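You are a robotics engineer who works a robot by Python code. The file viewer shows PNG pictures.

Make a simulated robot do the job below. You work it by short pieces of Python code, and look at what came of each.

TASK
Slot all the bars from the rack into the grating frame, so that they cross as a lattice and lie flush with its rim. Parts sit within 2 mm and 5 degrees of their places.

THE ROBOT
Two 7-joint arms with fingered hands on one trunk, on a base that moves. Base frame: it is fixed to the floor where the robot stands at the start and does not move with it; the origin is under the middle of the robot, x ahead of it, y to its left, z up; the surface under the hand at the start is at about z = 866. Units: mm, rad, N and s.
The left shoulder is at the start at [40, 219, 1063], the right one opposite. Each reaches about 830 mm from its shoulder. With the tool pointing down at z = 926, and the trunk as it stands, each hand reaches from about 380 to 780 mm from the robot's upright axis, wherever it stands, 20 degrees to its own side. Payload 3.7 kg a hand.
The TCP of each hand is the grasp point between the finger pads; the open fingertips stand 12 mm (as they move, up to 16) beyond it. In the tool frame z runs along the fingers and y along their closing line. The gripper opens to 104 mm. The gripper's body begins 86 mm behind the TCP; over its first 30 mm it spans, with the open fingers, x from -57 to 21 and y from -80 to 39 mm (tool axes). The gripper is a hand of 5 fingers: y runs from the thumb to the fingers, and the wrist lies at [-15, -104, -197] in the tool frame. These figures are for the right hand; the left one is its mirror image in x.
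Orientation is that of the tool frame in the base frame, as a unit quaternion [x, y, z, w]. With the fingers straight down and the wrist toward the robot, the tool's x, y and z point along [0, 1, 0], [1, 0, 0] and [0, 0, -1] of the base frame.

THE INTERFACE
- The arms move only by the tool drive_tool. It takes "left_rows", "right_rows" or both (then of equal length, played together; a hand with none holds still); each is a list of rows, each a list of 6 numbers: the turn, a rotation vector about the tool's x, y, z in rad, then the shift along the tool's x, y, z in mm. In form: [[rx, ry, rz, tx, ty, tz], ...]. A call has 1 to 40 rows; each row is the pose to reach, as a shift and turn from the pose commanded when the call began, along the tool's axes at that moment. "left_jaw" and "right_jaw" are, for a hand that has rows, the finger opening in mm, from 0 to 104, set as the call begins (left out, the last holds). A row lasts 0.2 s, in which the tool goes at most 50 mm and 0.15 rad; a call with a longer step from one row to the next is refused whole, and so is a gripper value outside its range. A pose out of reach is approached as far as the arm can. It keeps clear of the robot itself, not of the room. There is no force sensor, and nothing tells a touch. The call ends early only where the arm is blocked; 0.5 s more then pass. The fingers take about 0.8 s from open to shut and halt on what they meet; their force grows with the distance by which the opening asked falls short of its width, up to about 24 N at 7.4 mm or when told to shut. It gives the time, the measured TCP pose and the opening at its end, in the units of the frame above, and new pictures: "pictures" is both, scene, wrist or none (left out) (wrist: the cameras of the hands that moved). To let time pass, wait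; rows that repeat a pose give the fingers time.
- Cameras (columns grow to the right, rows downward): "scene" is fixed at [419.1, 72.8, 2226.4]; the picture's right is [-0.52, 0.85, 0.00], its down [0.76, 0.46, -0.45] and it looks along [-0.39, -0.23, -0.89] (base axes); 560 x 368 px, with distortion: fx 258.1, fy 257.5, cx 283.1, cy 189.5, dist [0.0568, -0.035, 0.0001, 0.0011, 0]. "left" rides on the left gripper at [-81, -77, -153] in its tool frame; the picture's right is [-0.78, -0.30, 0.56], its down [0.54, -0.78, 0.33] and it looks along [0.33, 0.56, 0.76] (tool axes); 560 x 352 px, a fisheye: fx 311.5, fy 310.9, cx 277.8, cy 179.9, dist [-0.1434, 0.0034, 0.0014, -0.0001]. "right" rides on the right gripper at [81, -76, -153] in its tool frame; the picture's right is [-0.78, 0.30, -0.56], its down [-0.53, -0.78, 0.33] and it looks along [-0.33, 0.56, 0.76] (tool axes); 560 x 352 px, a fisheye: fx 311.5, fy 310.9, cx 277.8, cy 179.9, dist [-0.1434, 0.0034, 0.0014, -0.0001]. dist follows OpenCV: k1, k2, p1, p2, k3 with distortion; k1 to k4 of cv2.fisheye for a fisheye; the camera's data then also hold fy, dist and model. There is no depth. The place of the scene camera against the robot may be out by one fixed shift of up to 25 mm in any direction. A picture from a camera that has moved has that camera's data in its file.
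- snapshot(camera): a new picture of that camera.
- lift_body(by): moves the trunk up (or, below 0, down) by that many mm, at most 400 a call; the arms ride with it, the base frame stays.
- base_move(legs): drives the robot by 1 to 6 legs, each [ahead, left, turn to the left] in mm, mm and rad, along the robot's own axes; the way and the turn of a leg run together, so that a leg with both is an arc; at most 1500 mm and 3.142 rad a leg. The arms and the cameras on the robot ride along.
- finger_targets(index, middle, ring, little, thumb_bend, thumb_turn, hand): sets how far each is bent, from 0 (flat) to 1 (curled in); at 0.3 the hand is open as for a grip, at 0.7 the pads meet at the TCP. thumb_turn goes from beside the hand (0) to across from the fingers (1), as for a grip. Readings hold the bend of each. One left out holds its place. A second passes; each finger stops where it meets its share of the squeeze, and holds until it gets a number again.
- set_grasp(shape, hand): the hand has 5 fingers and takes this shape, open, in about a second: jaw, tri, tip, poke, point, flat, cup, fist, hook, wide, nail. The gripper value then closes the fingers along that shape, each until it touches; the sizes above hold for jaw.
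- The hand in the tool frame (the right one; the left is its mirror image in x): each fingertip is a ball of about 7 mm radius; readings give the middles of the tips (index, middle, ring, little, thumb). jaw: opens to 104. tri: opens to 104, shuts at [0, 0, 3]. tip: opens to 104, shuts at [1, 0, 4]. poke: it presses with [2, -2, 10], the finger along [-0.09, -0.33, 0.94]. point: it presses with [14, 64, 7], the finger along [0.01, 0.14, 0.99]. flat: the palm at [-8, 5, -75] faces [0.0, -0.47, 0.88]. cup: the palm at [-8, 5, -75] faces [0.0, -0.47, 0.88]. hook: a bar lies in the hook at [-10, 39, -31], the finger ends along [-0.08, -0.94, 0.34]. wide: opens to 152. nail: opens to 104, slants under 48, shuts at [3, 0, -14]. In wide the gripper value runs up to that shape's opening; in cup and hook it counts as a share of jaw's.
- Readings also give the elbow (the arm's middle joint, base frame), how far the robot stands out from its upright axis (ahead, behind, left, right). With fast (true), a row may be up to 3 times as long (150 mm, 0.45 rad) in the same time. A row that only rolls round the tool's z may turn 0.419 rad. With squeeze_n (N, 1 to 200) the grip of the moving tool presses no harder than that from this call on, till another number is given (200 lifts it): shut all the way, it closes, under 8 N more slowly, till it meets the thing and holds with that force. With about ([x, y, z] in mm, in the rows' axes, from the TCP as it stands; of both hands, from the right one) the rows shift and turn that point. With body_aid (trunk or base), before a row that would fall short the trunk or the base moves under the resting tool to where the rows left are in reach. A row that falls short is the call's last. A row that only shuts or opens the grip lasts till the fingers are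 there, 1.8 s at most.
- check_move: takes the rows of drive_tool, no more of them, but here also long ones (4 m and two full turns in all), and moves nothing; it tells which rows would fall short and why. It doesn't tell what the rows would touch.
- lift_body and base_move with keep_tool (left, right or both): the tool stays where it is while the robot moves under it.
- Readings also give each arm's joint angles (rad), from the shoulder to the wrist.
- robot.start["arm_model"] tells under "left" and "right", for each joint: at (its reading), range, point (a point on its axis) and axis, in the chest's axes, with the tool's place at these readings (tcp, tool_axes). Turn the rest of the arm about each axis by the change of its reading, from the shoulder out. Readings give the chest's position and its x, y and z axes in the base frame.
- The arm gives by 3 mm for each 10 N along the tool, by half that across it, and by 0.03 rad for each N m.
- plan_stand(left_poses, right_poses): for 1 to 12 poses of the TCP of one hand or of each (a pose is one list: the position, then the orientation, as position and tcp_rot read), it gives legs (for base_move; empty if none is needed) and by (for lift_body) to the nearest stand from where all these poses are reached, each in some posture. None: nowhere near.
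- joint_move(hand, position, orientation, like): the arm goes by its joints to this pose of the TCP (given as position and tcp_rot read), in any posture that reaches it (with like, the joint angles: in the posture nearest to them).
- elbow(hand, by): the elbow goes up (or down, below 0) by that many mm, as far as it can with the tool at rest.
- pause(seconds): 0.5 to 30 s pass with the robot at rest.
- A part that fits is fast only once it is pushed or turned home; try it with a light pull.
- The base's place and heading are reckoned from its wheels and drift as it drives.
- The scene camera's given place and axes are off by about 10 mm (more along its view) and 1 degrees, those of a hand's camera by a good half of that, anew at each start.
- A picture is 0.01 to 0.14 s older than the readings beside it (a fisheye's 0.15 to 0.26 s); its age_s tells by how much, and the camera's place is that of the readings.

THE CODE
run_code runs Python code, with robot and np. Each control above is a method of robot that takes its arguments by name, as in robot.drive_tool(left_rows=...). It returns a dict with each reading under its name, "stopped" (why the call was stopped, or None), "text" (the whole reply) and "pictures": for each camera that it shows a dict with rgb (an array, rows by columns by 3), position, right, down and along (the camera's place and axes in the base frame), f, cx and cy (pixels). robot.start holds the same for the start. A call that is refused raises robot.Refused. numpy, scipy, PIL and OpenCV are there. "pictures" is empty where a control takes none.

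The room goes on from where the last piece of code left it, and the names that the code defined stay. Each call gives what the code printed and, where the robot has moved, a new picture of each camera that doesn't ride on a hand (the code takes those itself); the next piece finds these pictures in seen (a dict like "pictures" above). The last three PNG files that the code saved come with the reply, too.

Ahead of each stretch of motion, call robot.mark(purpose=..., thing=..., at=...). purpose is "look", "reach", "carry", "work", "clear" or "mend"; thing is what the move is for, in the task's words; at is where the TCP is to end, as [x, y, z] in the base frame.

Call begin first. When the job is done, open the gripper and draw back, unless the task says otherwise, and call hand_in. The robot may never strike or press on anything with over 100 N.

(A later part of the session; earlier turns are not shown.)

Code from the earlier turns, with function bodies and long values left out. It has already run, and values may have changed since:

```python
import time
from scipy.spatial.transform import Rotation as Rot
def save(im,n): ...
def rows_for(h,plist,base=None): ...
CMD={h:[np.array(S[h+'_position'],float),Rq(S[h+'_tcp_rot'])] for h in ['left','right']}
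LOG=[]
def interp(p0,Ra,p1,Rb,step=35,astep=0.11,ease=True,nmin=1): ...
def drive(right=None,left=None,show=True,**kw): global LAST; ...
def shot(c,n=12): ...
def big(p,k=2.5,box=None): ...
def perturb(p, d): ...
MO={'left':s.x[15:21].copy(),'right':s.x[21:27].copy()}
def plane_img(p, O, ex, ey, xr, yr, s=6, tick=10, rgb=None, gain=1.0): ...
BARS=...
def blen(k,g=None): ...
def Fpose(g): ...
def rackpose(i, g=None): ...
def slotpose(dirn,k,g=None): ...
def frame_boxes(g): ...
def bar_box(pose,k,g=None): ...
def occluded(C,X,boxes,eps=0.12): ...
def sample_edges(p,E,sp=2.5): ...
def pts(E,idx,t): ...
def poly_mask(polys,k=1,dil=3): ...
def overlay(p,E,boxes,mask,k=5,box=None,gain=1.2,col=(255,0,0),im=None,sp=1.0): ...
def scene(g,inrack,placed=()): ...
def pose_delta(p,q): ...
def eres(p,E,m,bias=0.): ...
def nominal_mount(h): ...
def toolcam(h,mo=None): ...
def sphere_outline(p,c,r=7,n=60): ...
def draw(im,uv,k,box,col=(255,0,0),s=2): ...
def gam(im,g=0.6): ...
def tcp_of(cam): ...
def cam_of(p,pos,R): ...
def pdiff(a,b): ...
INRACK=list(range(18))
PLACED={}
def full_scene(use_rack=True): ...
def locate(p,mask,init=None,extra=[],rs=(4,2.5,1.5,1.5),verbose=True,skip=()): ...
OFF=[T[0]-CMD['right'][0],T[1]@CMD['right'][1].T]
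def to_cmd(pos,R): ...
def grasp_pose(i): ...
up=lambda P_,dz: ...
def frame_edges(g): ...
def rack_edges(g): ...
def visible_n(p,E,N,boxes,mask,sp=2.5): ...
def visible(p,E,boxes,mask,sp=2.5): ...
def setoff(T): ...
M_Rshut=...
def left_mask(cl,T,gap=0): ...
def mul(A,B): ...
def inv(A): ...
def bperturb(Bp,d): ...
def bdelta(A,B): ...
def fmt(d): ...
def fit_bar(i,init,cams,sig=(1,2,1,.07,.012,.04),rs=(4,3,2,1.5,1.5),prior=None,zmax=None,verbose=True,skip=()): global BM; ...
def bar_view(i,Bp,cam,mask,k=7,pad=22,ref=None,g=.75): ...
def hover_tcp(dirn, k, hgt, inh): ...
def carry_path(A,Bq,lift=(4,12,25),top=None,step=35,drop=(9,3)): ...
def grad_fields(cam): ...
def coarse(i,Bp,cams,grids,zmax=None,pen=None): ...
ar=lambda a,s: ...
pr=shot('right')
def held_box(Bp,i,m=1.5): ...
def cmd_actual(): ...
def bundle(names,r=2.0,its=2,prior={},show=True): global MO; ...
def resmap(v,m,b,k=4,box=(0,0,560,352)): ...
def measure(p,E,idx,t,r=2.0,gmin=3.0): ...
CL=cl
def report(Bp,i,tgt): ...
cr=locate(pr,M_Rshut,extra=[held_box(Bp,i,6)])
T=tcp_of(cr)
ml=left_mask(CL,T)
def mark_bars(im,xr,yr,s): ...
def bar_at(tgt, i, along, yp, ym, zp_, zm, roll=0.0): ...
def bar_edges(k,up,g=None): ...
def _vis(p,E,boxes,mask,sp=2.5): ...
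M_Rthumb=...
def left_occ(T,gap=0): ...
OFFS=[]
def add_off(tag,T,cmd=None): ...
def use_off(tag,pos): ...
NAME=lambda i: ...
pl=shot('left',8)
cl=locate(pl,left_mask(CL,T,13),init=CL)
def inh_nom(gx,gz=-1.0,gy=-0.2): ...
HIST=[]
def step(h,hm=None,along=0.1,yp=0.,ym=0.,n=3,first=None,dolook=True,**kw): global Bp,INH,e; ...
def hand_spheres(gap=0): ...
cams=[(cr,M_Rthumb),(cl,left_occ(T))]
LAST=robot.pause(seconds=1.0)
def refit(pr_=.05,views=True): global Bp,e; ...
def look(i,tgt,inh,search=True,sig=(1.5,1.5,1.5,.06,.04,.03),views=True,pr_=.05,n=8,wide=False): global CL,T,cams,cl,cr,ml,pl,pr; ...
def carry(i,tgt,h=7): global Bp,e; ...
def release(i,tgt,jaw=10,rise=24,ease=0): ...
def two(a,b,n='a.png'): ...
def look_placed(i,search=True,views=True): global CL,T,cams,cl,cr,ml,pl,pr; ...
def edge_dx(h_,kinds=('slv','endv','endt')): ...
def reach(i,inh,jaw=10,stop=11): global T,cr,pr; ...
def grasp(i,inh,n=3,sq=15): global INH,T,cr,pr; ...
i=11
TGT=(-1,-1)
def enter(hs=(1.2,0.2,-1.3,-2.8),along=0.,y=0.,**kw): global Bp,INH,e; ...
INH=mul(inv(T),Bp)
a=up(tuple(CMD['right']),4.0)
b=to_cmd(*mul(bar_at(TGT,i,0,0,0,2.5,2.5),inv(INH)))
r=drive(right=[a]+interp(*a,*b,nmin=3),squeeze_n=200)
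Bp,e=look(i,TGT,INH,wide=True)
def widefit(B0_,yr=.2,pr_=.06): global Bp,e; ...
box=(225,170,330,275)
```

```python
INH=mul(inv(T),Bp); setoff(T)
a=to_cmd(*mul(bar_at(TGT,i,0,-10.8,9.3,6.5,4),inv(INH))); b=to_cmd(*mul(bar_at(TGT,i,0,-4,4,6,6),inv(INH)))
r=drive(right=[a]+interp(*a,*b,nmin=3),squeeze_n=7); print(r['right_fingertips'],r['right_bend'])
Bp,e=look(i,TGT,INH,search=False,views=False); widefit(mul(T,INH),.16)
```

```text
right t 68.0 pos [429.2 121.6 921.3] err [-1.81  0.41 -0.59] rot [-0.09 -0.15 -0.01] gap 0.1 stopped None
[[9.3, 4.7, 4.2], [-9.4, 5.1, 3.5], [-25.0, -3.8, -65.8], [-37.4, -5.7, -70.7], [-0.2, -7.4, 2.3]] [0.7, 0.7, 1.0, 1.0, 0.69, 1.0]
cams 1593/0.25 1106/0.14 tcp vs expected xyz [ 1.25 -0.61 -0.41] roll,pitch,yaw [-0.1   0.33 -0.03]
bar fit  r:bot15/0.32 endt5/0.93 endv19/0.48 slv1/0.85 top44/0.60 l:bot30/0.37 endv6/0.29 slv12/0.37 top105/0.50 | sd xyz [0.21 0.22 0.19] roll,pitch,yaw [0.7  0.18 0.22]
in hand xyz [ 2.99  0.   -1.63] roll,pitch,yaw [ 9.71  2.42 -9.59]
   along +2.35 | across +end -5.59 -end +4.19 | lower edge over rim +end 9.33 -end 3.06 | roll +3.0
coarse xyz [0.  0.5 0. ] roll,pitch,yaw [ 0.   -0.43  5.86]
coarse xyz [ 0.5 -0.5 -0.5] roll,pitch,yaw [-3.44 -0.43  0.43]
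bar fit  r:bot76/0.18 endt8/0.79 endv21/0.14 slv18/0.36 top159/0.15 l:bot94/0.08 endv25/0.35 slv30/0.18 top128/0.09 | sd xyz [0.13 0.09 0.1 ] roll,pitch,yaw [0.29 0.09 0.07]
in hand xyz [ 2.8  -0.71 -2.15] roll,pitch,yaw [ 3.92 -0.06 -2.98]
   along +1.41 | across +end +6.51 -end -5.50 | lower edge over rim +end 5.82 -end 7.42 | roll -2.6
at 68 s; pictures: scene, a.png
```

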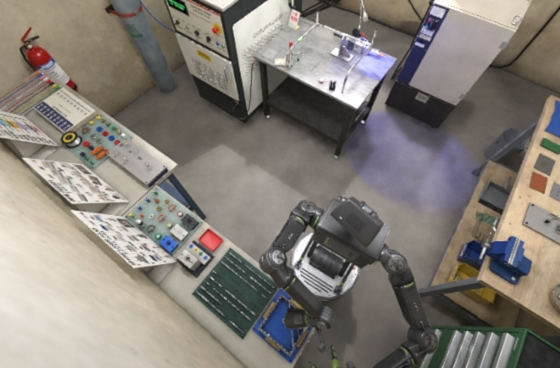

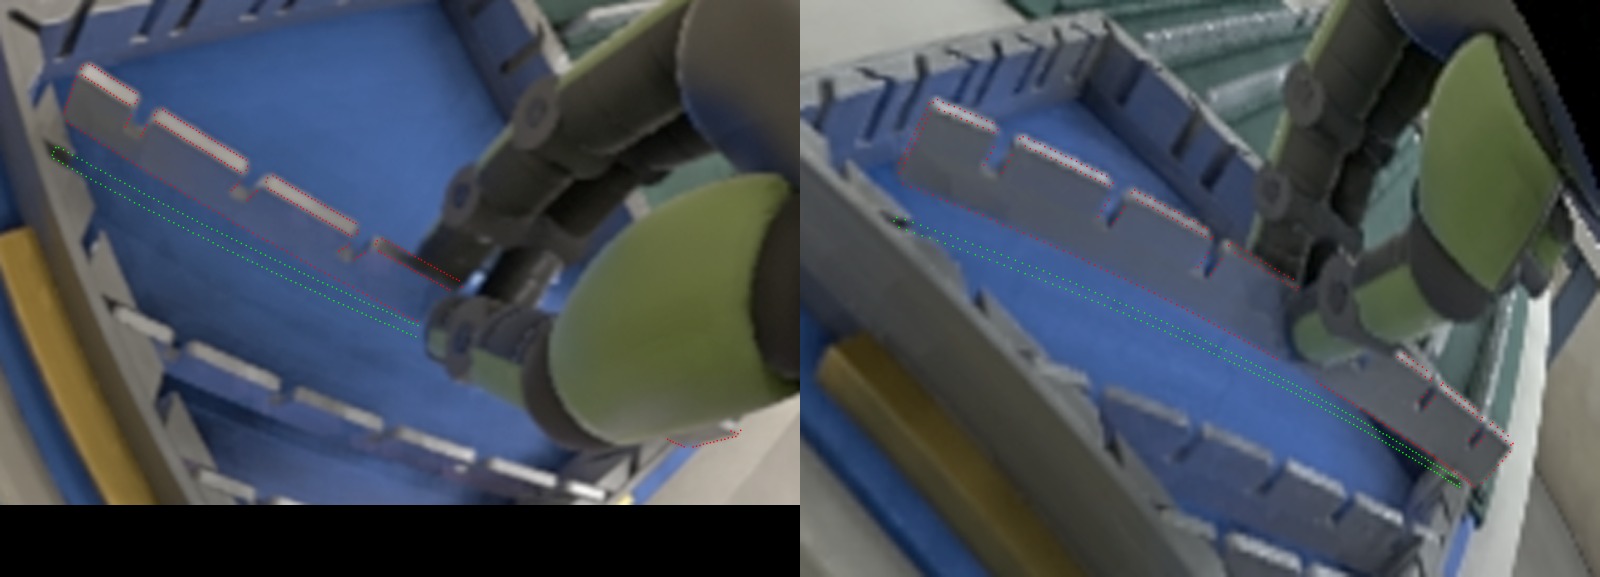

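```python
robot.mark(purpose='carry',thing=NAME(i)+' into its pockets',at=(CMD['right'][0]-[0,0,25]).tolist())
step(2.0,along=0.3,wide=True); print(LAST['right_fingertips'])
```

```text
cams 1652/0.25 1099/0.14 tcp vs expected xyz [-0.63 -0.3  -1.07] roll,pitch,yaw [-0.01 -0.05  0.27]
bar fit  r:bot75/0.15 endt9/1.04 endv17/0.19 slv19/0.38 top160/0.17 l:bot88/0.12 endv26/0.25 slv29/0.31 top120/0.10 | sd xyz [0.12 0.09 0.11] roll,pitch,yaw [0.25 0.09 0.08]
in hand xyz [ 3.01 -0.75 -1.39] roll,pitch,yaw [ 3.7  -1.75 -3.06]
   along -0.71 | across +end +0.10 -end -0.71 | lower edge over rim +end -0.54 -end 5.11 | roll -0.2
[[9.3, 4.7, 4.2], [-9.4, 5.1, 3.5], [-25.0, -3.8, -65.8], [-37.4, -5.7, -70.7], [-0.2, -7.4, 2.3]]
at 69 s; pictures: scene, a.png
```

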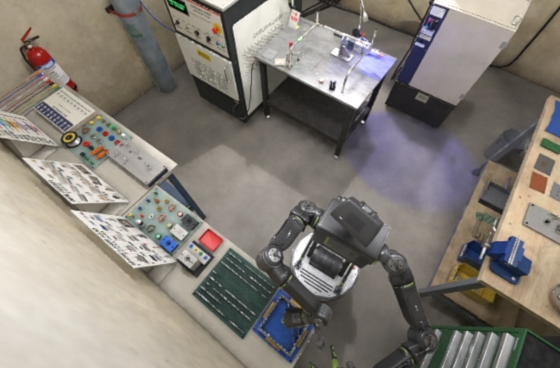

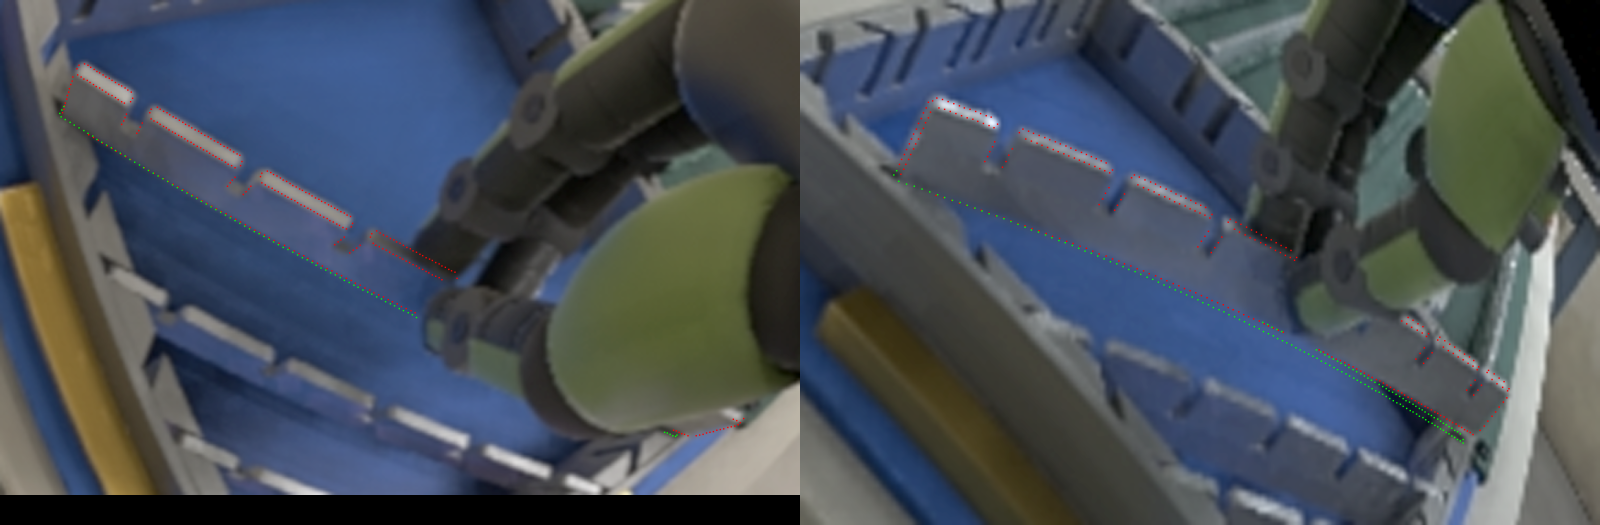

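```python
def moves(L,**kw):
    global INH,Bp,e
    INH=mul(inv(T),Bp); setoff(T)
    drive(right=[to_cmd(*mul(bar_at(TGT,i,*a),inv(INH))) for a in L],show=False)
    Bp,e=look(i,TGT,INH,**kw)
moves([(0.2,0,0,-1.5,3),(0.2,0,0,-2.5,0.8),(0.1,0,0,-3,-1.5),(0.1,0,0,-3.5,-3.8)],wide=True); print(LAST['right_fingertips'])
```

```text
cams 1619/0.26 1093/0.14 tcp vs expected xyz [ 0.73 -0.27 -0.33] roll,pitch,yaw [ 0.06 -0.31 -0.36]
bar fit  r:bot68/0.11 endt9/0.91 endv18/0.54 slv18/0.48 top163/0.12 l:bot79/0.10 endv20/0.33 slv32/0.40 top123/0.11 | sd xyz [0.15 0.1  0.12] roll,pitch,yaw [0.24 0.1  0.09]
in hand xyz [ 2.9  -0.46 -0.71] roll,pitch,yaw [ 3.55 -1.83 -2.38]
   along +0.59 | across +end +0.65 -end -0.48 | lower edge over rim +end -4.47 -end -3.50 | roll -0.1
[[9.3, 4.7, 4.2], [-9.4, 5.1, 3.5], [-25.0, -3.8, -65.8], [-37.4, -5.7, -70.7], [-0.2, -7.4, 2.3]]
at 70 s; pictures: scene, a.png
```

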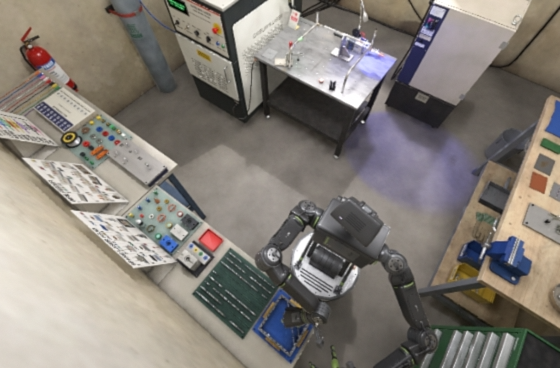

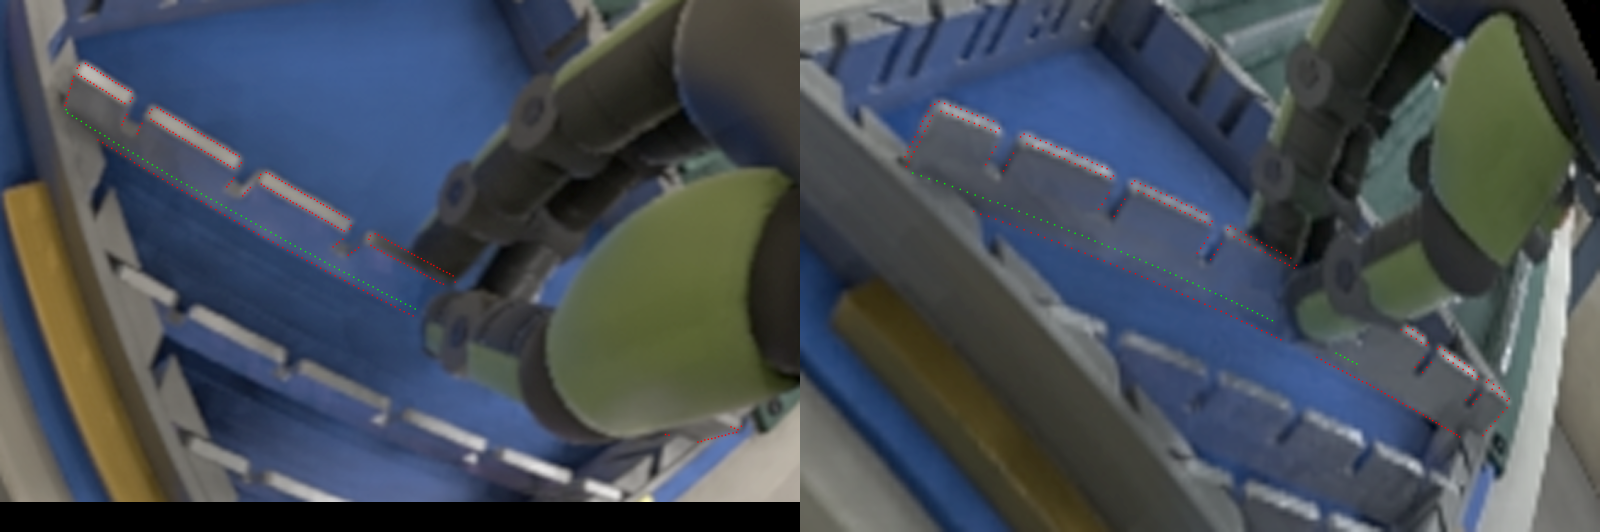

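```python
step(-18,n=4,along=0.1,dolook=False); print(np.array(LAST['right_position'])-CMD['right'][0])
release(i,TGT); Bp,e=look_placed(i); PLACED[i]=slotpose(*TGT); FINAL={10:-.36,8:-.54,2:-.7}; FINAL[i]=e[0]
```

```text
[-1.887 -0.193  2.11 ]
[[9.6, 11.5, 4.1], [-9.2, 11.8, 3.9]] [0.2, -13.1, 3.3]
cams 1569/0.25 1173/0.14 tcp vs expected xyz [-1.31  0.3   3.01] roll,pitch,yaw [0.25 0.36 0.39]
bar fit  r:bot72/0.11 endt7/0.22 slv20/0.39 top137/0.19 l:bot44/0.18 slv31/0.55 top127/0.10 | sd xyz [0.19 0.14 0.14] roll,pitch,yaw [0.23 0.16 0.14]
   along +0.00 | across +end +0.61 -end -0.06 | lower edge over rim +end -20.31 -end -19.97 | roll -0.4
at 73 s; pictures: scene, b.png
```

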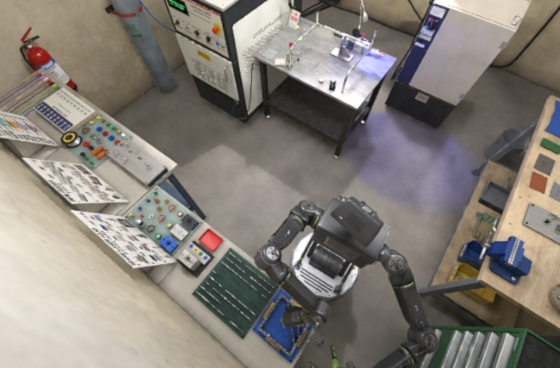

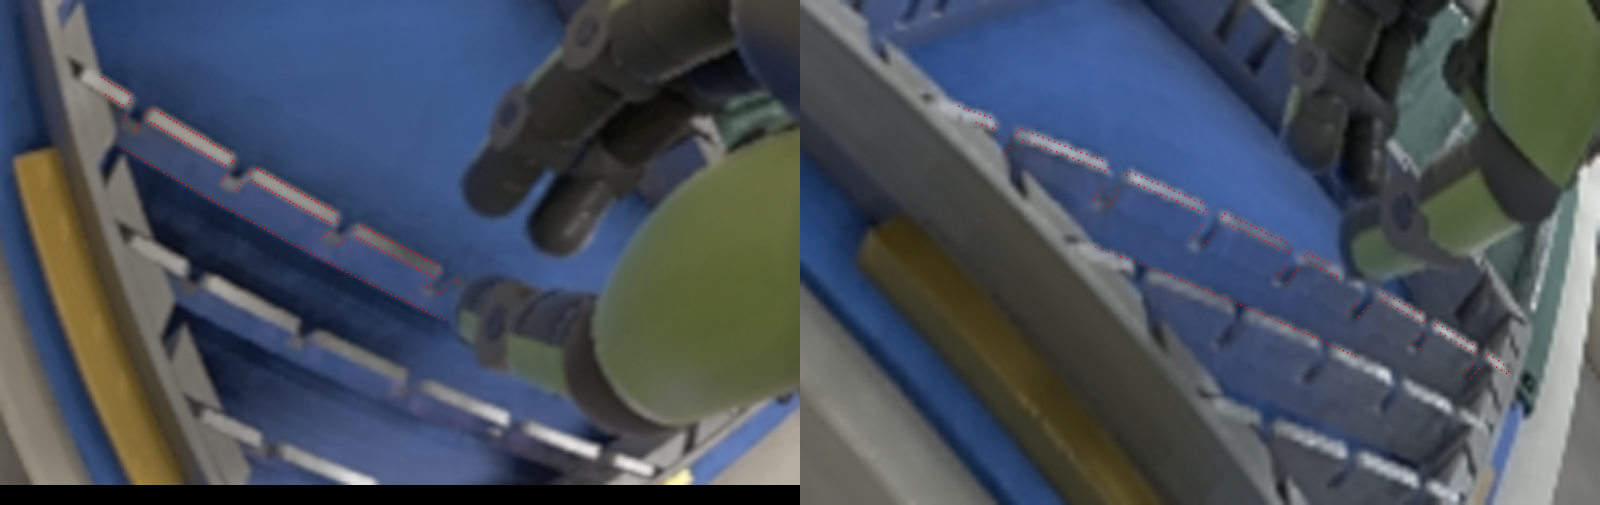

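```python
def tilt(i): return min(3.0,blen(BARS[i][2])*.025)
def grasp(i,inh,n=3,sq=11.5,dx=-1.3):
    global pr,cr,T,INH
    aim=mul(rackpose(i),inv(inh)); gp=to_cmd(aim[0]+aim[1][:,0]*dx,aim[1])
    drive(right=interp(*CMD['right'],*gp,nmin=n,ease=True),show=False)
    r=drive(right=[gp],right_jaw=0,squeeze_n=sq,show=False)
    pr=shot('right',6); cr=locate(pr,M_Rshut,verbose=False); T=tcp_of(cr); setoff(T)
    print(f"cam {cr['fit'][0]}/{cr['fit'][1]:.2f}",'tcp vs aim',fmt(bdelta(aim,T)),r['right_fingertips'][:2],r['right_fingertips'][4])
    Bc,d=coarse(i,rackpose(i),[(cr,M_Rthumb)],[ar(1,.5),ar(2.5,.25),[0],[0],[0],ar(.01,.005)],zmax=3)
    Bp=fit_bar(i,Bc,[(cr,M_Rthumb)],sig=(.7,1.5,.3,.08,.005,.02),zmax=9,rs=(1.5,1.5),prior=rackpose(i),verbose=False)
    m=bdelta(T,Bp); print('vs rack',fmt(bdelta(rackpose(i),Bp)),'| in hand',fmt(m))
    INH=(np.array([m[0],np.clip(m[1]+.7,-1,2),m[2]-.6]),inh[1])
    if m[2]>1.8 or np.abs(m[1])>3: save(bar_view(i,Bp,cr,M_Rthumb),'c.png'); raise RuntimeError('check grip')
def carry(i,tgt,h=6):
    global Bp,e
    tag='f%+d'%tgt[0]
    aim=mul(bar_at(tgt,i,-.3,0,0,h,h+tilt(i)),inv(INH)); use_off(tag,aim[0]); hp_=to_cmd(*aim)
    path=carry_path(CMD['right'],hp_,lift=(4,13,27,41),drop=(10,3))
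    ck=robot.check_move(right_rows=rows_for('right',path))['text']
    if not ck.startswith('every row'): print(ck); raise RuntimeError('reach')
    if i in INRACK: INRACK.remove(i)
    robot.mark(purpose='carry',thing=NAME(i)+' to its pockets in the frame',at=(hp_[0]-[0,0,h+12]).tolist())
    r=drive(right=path,show=False); print(r['right_fingertips'][:2],r['right_fingertips'][4],r['right_joint angles'])
    Bp,e=look(i,tgt,INH,wide=True); add_off(tag,T)
# steadier offsets from the slow steps so far
OFFS=[o for o in OFFS if o[0]=='rack']
for j in (0,1,4,5,6,7,8,11,13,14,15): add_off('f-1',HIST[j]['T'],HIST[j]['cmd'])
i=4; TGT=(-1,0); INH=inh_nom(4.6)
reach(i,INH); grasp(i,INH); carry(i,TGT)
```

```text
cam 1183/0.16 tcp vs aim xyz [-0.07 -0.67 -0.4 ] roll,pitch,yaw [-0.18 -0.19  0.14] [2.056, 1.049, -2.135, 1.813, -2.004, 0.909, -2.108]
cam 1182/0.20 tcp vs aim xyz [-0.04  0.46 -0.05] roll,pitch,yaw [ 0.22  0.36 -0.34] [[9.2, 5.3, 3.4], [-9.0, 6.4, 4.6]] [-0.3, -7.6, 3.2]
vs rack xyz [0.23 0.25 0.2 ] roll,pitch,yaw [0.76 0.03 0.  ] | in hand xyz [ 4.87 -0.4  -0.7 ] roll,pitch,yaw [ 5.74 -0.32  0.37]
[[7.9, 6.4, 3.9], [-7.3, 6.5, 2.5]] [-0.1, -7.5, 4.1] [2.039, 0.133, -1.96, 1.67, -1.677, 1.724, -0.866]
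cams 1309/0.24 986/0.14 tcp vs expected xyz [ 0.82 -2.33 -0.37] roll,pitch,yaw [-0.12 -0.03 -0.07]
bar fit  r:bot98/0.16 endt13/0.42 endv17/0.28 slv41/0.44 top230/0.16 l:bot119/0.14 endv28/0.29 slv41/0.46 top153/0.12 | sd xyz [0.1  0.08 0.09] roll,pitch,yaw [0.24 0.07 0.05]
in hand xyz [ 5.54  0.38 -1.8 ] roll,pitch,yaw [ 5.52 -1.97  0.36]
   along +0.50 | across +end -1.61 -end -3.20 | lower edge over rim +end 2.52 -end 13.81 | roll +0.2
at 82 s; pictures: scene, a.png
```

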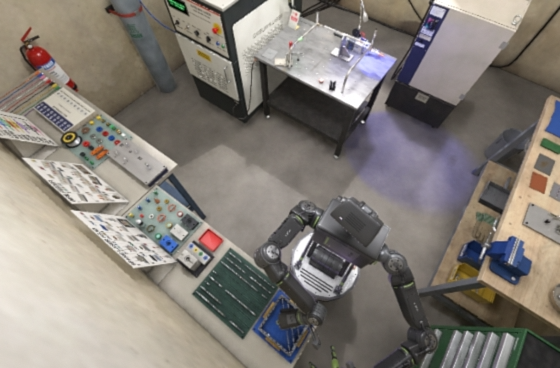

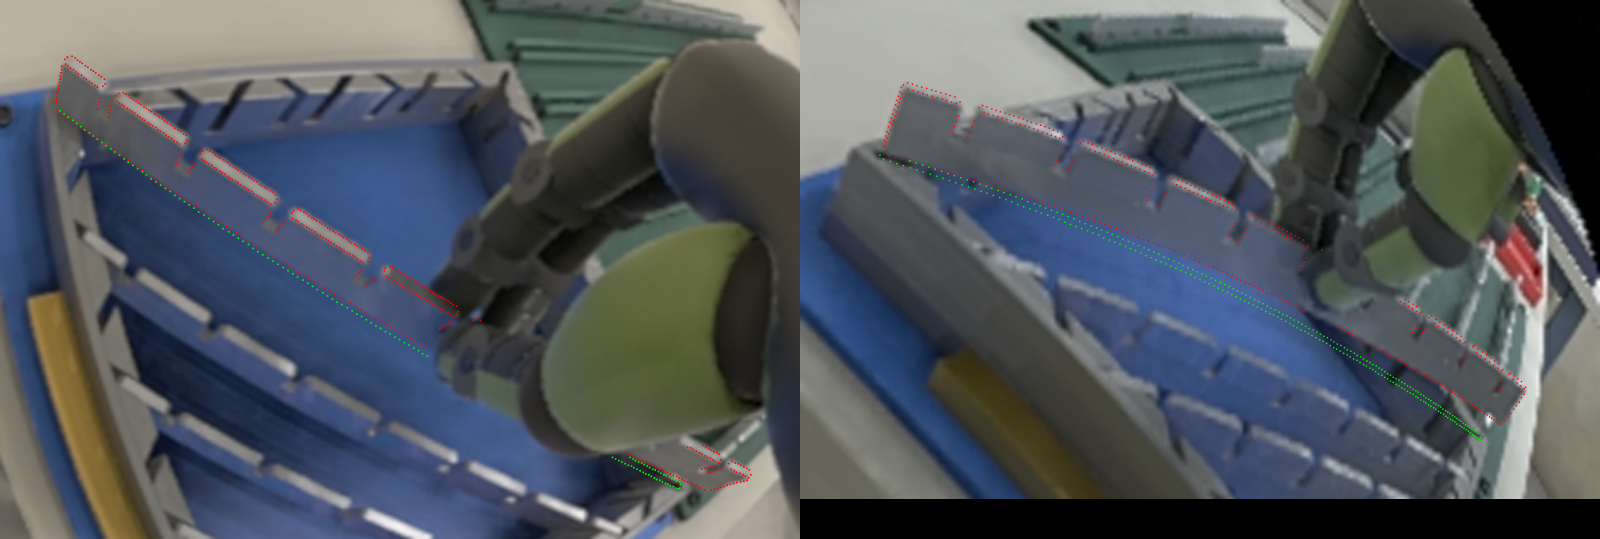

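```python
def blend(g):
    # offset estimate: g of the newly measured, the rest as expected before
    o0,R0_=OFF[0].copy(),OFF[1].copy(); setoff(T)
    OFF[0]=o0+g*(OFF[0]-o0); OFF[1]=Rot.from_rotvec(g*Rot.from_matrix(OFF[1]@R0_.T).as_rotvec()).as_matrix()@R0_
def moves(L,g=.7,dolook=True,**kw):
    global INH,Bp,e
    INH=mul(inv(T),Bp); blend(g); P_=[to_cmd(*mul(bar_at(TGT,i,*a),inv(INH))) for a in L]
    drive(right=P_,show=False)
    if dolook: Bp,e=look(i,TGT,INH,**kw)
def lineup(h=2.0,g=.7,**kw):
    global INH,Bp,e
    INH=mul(inv(T),Bp); blend(g); b=to_cmd(*mul(bar_at(TGT,i,-.3,0,0,h,h+tilt(i)),inv(INH)))
    drive(right=interp(*CMD['right'],*b,nmin=3),show=False); Bp,e=look(i,TGT,INH,wide=True,**kw)
def enter(g=.7,d=0,**kw):
    t=tilt(i); moves([(-.3,0,0,.8,.8+t),(-.3,0,0,-.8,-.8+t),(.1,0,0,-2.2,-2.2+t),(.35,0,0,-2.8,-3.8+t),(.3,0,0,-3.3-d,-3.0-d)],g,wide=True,**kw)
lineup(2.3)
```

```text
cams 1350/0.25 992/0.14 tcp vs expected xyz [-0.87  0.12  0.79] roll,pitch,yaw [ 0.12 -0.1  -0.12]
bar fit  r:bot96/0.13 endt12/0.60 endv18/0.30 slv42/0.42 top231/0.13 l:bot117/0.13 endv27/0.36 slv44/0.24 top159/0.14 | sd xyz [0.1  0.08 0.1 ] roll,pitch,yaw [0.23 0.07 0.06]
in hand xyz [ 5.62  0.28 -1.95] roll,pitch,yaw [ 5.36 -2.18  0.42]
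   along -1.18 | across +end +0.00 -end +0.18 | lower edge over rim +end 0.98 -end 5.30 | roll -0.0
at 83 s; pictures: scene, a.png
```

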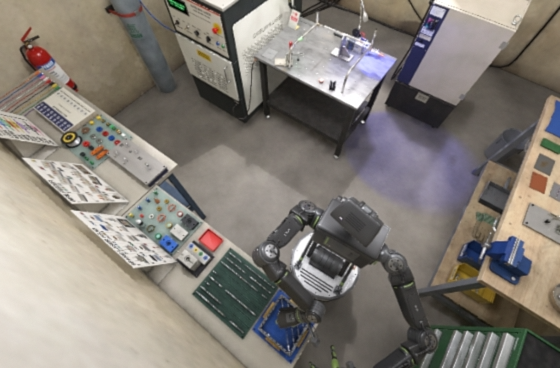

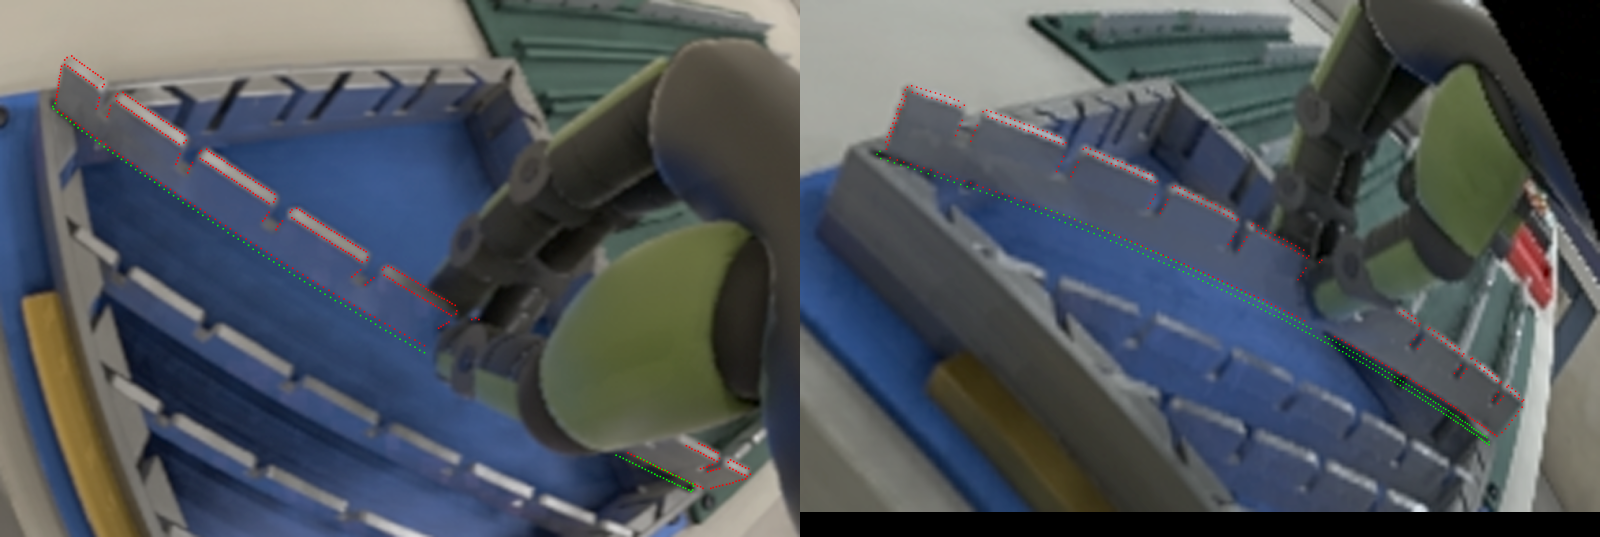

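```python
enter()
```

```text
cams 1389/0.26 1004/0.14 tcp vs expected xyz [-0.16  0.66 -1.83] roll,pitch,yaw [-0.18 -0.05  0.1 ]
bar fit  r:bot94/0.11 endt12/0.74 endv17/0.45 slv39/0.43 top226/0.14 l:bot108/0.11 endv23/0.21 slv39/0.20 top159/0.13 | sd xyz [0.12 0.08 0.1 ] roll,pitch,yaw [0.22 0.07 0.06]
in hand xyz [ 5.96  0.18 -1.59] roll,pitch,yaw [ 5.67 -3.84  0.02]
   along -0.18 | across +end -0.07 -end +0.83 | lower edge over rim +end -5.35 -end 2.10 | roll +0.1
at 85 s; pictures: scene, a.png
```

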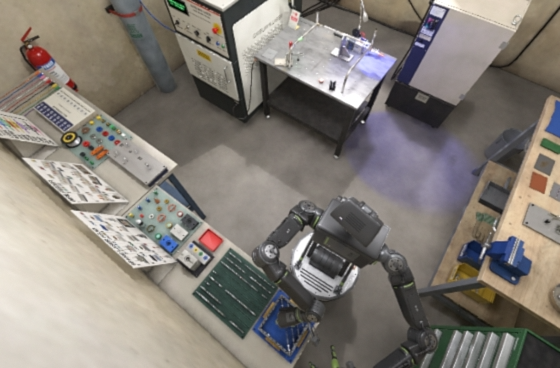

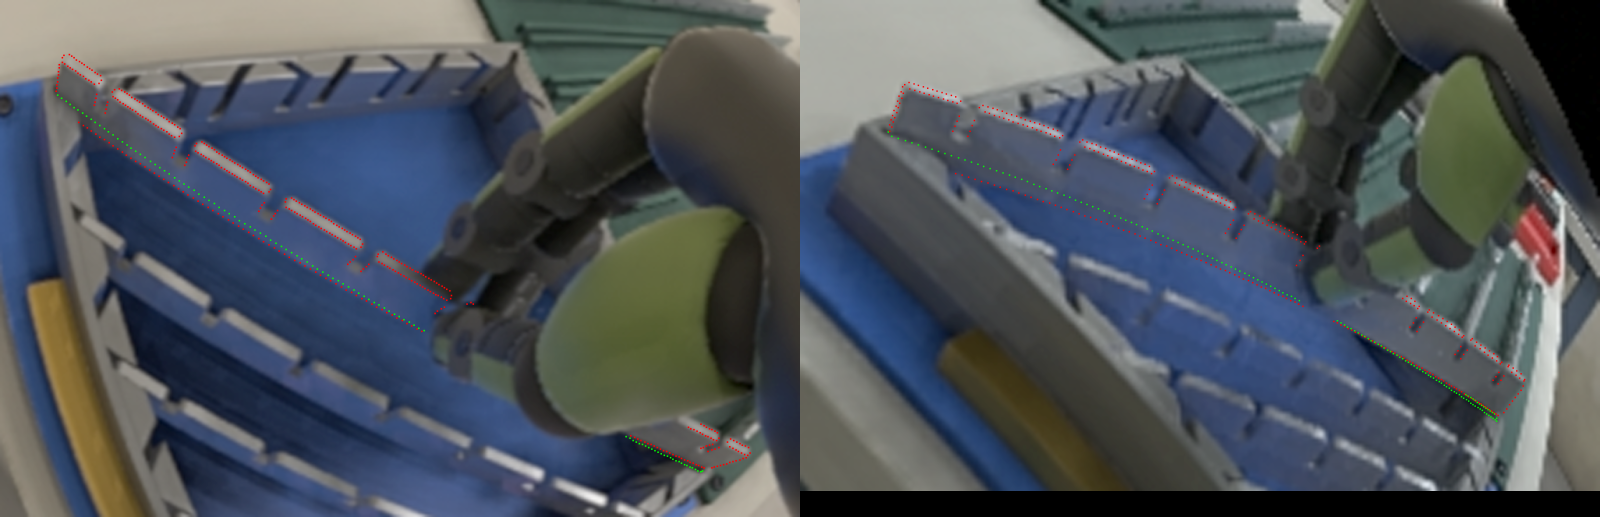

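```python
moves([(.3,0,0,-5.5,.8),(.3,0,0,-5.5,-1.5),(.2,0,0,-5.5,-4),(.1,0,0,-6,-6.5)],g=.8,wide=True)
```

```text
cams 1344/0.22 1025/0.14 tcp vs expected xyz [-0.07  0.82 -0.01] roll,pitch,yaw [ 0.01  0.28 -0.21]
bar fit  r:bot92/0.10 endt11/0.74 endv15/0.87 slv38/0.70 top224/0.20 l:bot80/0.17 endv17/0.33 slv40/0.14 top142/0.42 | sd xyz [0.16 0.1  0.12] roll,pitch,yaw [0.22 0.08 0.07]
in hand xyz [ 6.33 -0.51 -2.68] roll,pitch,yaw [ 6.85 -6.46 -0.39]
   along -0.52 | across +end -1.61 -end +0.81 | lower edge over rim +end -9.77 -end -0.38 | roll +1.2
at 86 s; pictures: scene, a.png
```

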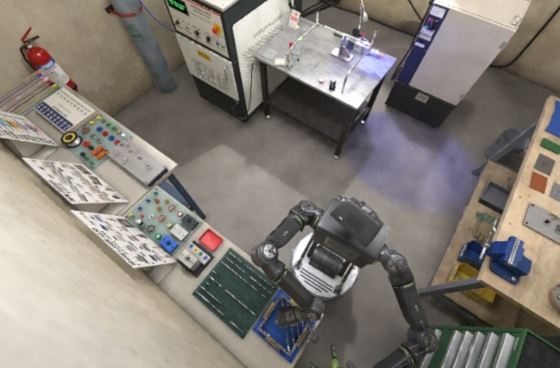

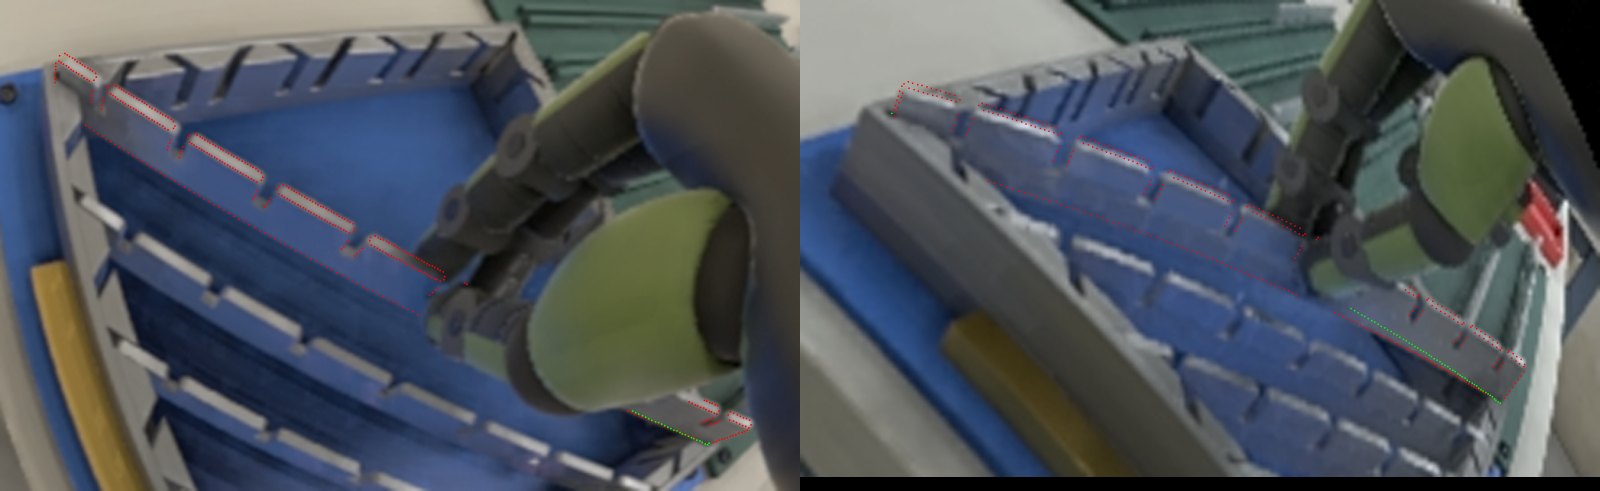

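```python
widefit(bar_at(TGT,i,-.5,0,.8,-12,0),yr=.012,pr_=.02)
box=(330,255,400,305); save(np.hstack([gam(big(cr,11,box),.7),gam(big(cl,11,(470,115,540,165)),.7)]),'b.png')
```

```text
coarse xyz [-1.    0.5   0.75] roll,pitch,yaw [ 0.   -0.14 -0.02]
coarse xyz [0. 0. 0.] roll,pitch,yaw [1.72 0.   0.  ]
bar fit  r:bot96/0.09 endt12/0.82 endv12/0.38 slv42/0.40 top224/0.14 l:bot95/0.15 endv14/0.26 slv39/0.27 top156/0.11 | sd xyz [0.18 0.09 0.11] roll,pitch,yaw [0.22 0.08 0.06]
in hand xyz [ 5.83  0.26 -1.24] roll,pitch,yaw [ 7.16 -7.44  0.16]
   along -1.25 | across +end +0.37 -end +0.41 | lower edge over rim +end -13.15 -end 0.25 | roll +1.5
at 86 s; pictures: a.png, b.png
```

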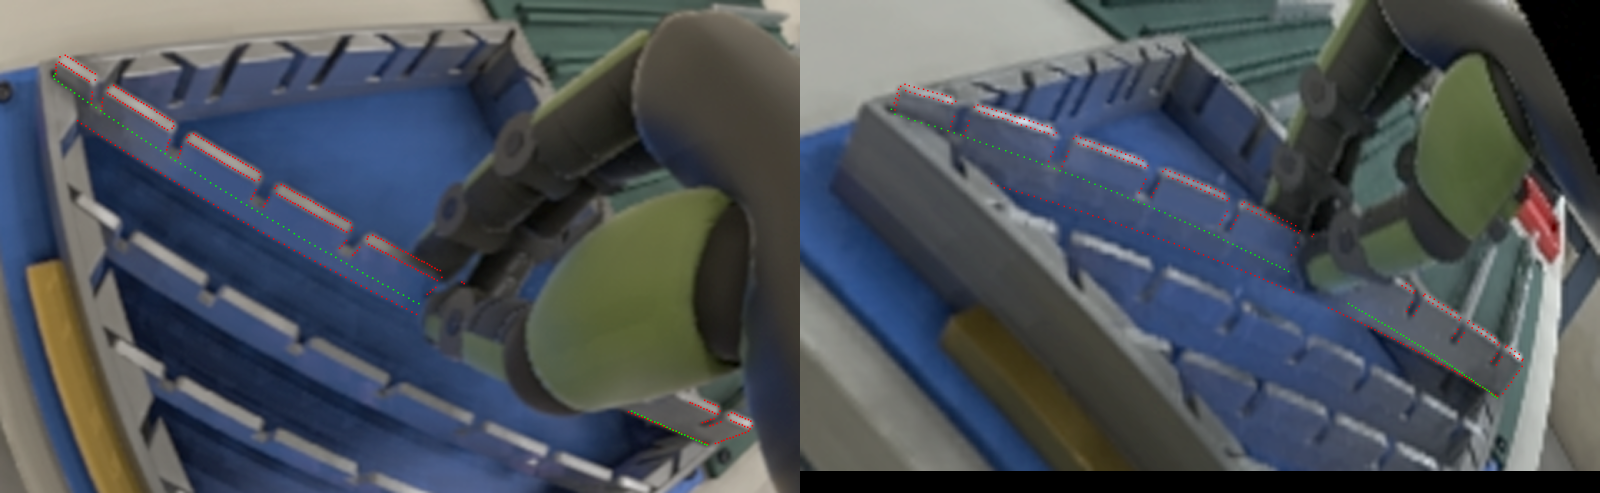

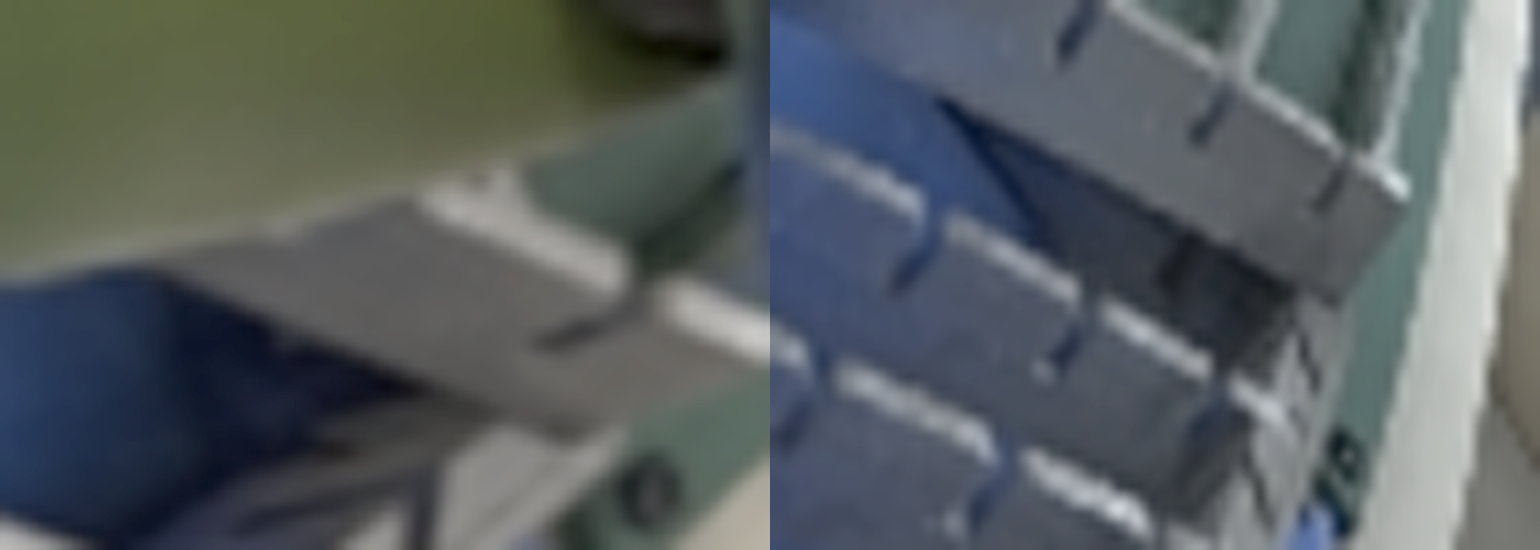

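```python
robot.mark(purpose='mend',thing=NAME(i)+', one end on the rim',at=(CMD['right'][0]+[0,0,5]).tolist())
moves([(-1.0,.2,.3,-11,1.5),(-.3,0,0,-7,1.8),(.35,0,0,-4,1.8)],g=.7,wide=True)
```

```text
cams 1283/0.23 1018/0.14 tcp vs expected xyz [-0.14 -0.18  1.9 ] roll,pitch,yaw [ 0.03 -0.53  0.08]
bar fit  r:bot90/0.16 endt11/0.46 endv19/1.39 slv42/0.67 top225/0.15 l:bot95/0.38 endv26/0.73 slv42/0.30 top155/0.51 | sd xyz [0.13 0.1  0.14] roll,pitch,yaw [0.24 0.11 0.08]
in hand xyz [ 5.96  0.13 -2.03] roll,pitch,yaw [ 6.89 -5.26 -0.48]
   along +1.05 | across +end -1.35 -end +1.23 | lower edge over rim +end -1.80 -end -2.79 | roll -0.3
at 87 s; pictures: scene, a.png
```

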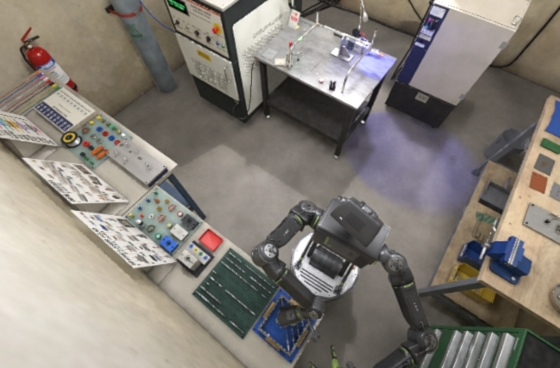

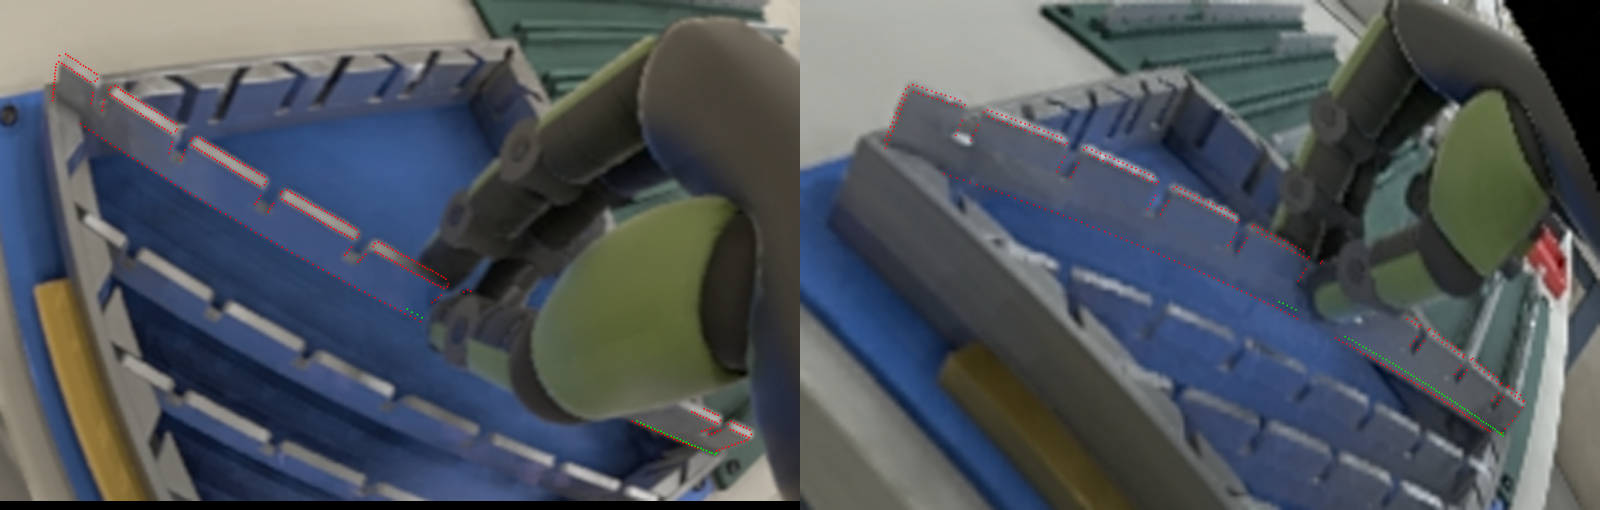

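```python
def fitcost(): return sum((np.log1p((m['r']/.3)**2)*m['w']).sum() for m in BM)/sum(m['w'].sum() for m in BM)
def robustfit(i,B0_,cams,yr=.05,pr_=.05):
    L=blen(BARS[i][2])/2; sa=min(.015,.6/L); na=lambda a:np.round(a/sa)*sa; best=None
    sig=(1.5,1.5,1.5,.06,.05,.05)
    for tr in range(3):
        if tr==0: Bc,d=coarse(i,B0_,cams,[ar(1,.5),ar(1.5,.5),ar(1.5,.5),[0],ar(na(.025),sa),ar(na(.025),sa)])
        elif tr==1: Bc,d=coarse(i,B0_,cams,[ar(1.5,.75),ar(2.4,.6),ar(2.1,.7),[0],ar(na(max(pr_,7/L)),sa),ar(na(yr),sa)])
        else: Bc,d=coarse(i,best[1],cams,[ar(1.5,.75),ar(1.5,.5),ar(2.1,.7),ar(.06,.03),ar(5*sa,sa),ar(4*sa,sa)])
        Bc,d=coarse(i,Bc,cams,[ar(1,.5),ar(.9,.3),ar(1.2,.4),ar(.05,.025),ar(2*sa,sa*2/3),ar(2*sa,sa*2/3)])
        Bq=fit_bar(i,Bc,cams,sig=sig,rs=(1.5,1.5,1.5,1.5),prior=B0_,verbose=False); c=fitcost()
        if best is None or c<best[0]: best=(c,Bq)
        if best[0]<0.45: break
    Bq=fit_bar(i,best[1],cams,sig=sig,rs=(1.5,),prior=B0_); print('cost %.2f tries %d'%(fitcost(),tr+1),end=' ')
    return Bq
def look(i,tgt,inh,views=True,n=8,**kw):
    global CL,pr,pl,cr,cl,ml,T,cams
    pr=shot('right',n);pl=shot('left',n)
    Tg=cmd_actual(); T0=tcp_of(perturb(pr,MO['right']))
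    cr=locate(pr,M_Rshut,extra=[held_box(mul(T0,inh),i,4)],verbose=False); T=tcp_of(cr)
    ml=left_mask(CL,T); cl=locate(pl,ml,init=CL,extra=[held_box(mul(T,inh),i,3)],rs=(2.5,1.5,1.5),verbose=False); CL=cl
    print(f"cams {cr['fit'][0]}/{cr['fit'][1]:.2f} {cl['fit'][0]}/{cl['fit'][1]:.2f}",'tcp vs expected',fmt(bdelta(Tg,T)))
    cams=[(cr,M_Rthumb),(cl,left_occ(T))]; Bp=robustfit(i,mul(T,inh),cams)
    print('in hand',fmt(bdelta(T,Bp))); e=report(Bp,i,tgt)
    if views: two(bar_view(i,Bp,*cams[0],ref=slotpose(*tgt)),bar_view(i,Bp,*cams[1],ref=slotpose(*tgt)))
    HIST.append(dict(i=i,cmd=(CMD['right'][0].copy(),CMD['right'][1].copy()),T=T,Bp=Bp,e=e,q=LAST['right_joint angles'],t=LAST['t'],cr=cr,cl=cl))
    return Bp,e
t0=time.time(); Bp=robustfit(i,mul(T,INH),cams); print('in hand',fmt(bdelta(T,Bp))); e=report(Bp,i,TGT); print(time.time()-t0)
two(bar_view(i,Bp,*cams[0],ref=slotpose(*TGT)),bar_view(i,Bp,*cams[1],ref=slotpose(*TGT)))
```

```text
bar fit  r:bot88/0.15 endt9/0.92 endv15/0.40 slv25/0.89 top219/0.16 l:bot104/0.09 endv13/0.80 slv27/0.28 top157/0.14 | sd xyz [0.17 0.09 0.11] roll,pitch,yaw [0.23 0.08 0.07]
cost 0.43 tries 1 in hand xyz [ 3.97  0.3  -1.87] roll,pitch,yaw [ 6.66 -4.32 -1.02]
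   along -0.60 | across +end -2.29 -end +2.75 | lower edge over rim +end -0.26 -end -4.98 | roll -0.5
8.918218851089478
at 87 s; pictures: a.png
```

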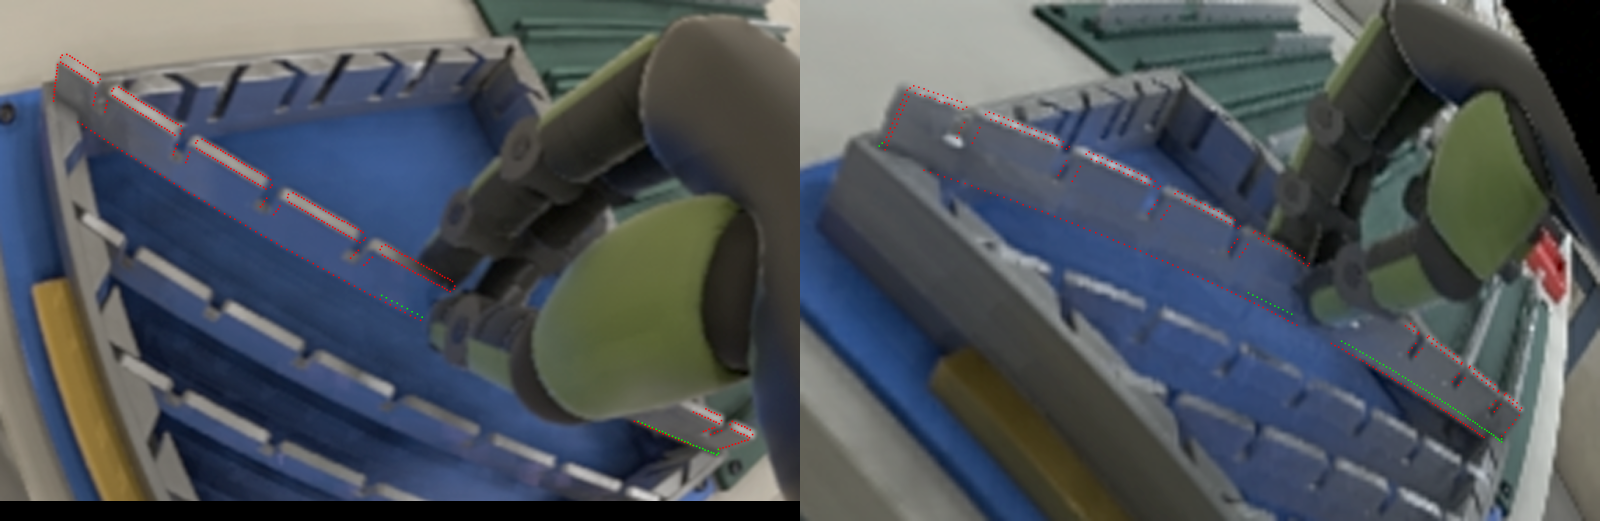

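```python
print(pr['age_s'],pl['age_s'],pr['read'],pl['read'])
old=(pr,pl)
Bp,e=look(i,TGT,mul(inv(T),bar_at(TGT,i,.5,0,0,-3,-1)))
print([float(np.abs(a['f32']-b['f32']).mean()) for a,b in zip(old,(pr,pl))],pr['read'])
E,N,B=full_scene(); save(overlay(cr,E,B+[bar_box(Bp,0)],M_Rshut,4,(40,60,420,340),sp=2),'b.png'); save(overlay(cl,E,B+[bar_box(Bp,0)],ml,5,(295,15,545,285),sp=2),'c.png')
```

```text
0.195 0.161 {'stopped': None, 'taken': ''} {'stopped': None, 'taken': ''}
cams 1273/0.22 1006/0.14 tcp vs expected xyz [-0.15 -0.18  1.9 ] roll,pitch,yaw [ 0.03 -0.52  0.08]
bar fit  r:bot88/0.14 endt8/0.65 endv7/0.76 slv32/1.02 top219/0.16 l:bot106/0.09 endv24/0.52 slv36/0.40 top154/0.13 | sd xyz [0.13 0.09 0.11] roll,pitch,yaw [0.23 0.08 0.07]
cost 0.44 tries 1 in hand xyz [ 6.38  0.27 -1.67] roll,pitch,yaw [ 6.68 -4.27 -1.05]
   along +1.83 | across +end -2.41 -end +2.80 | lower edge over rim +end -0.11 -end -5.07 | roll -0.5
[2.364508628845215, 4.115286827087402] {'stopped': None, 'taken': ''}
at 87 s; pictures: a.png, b.png, c.png
```

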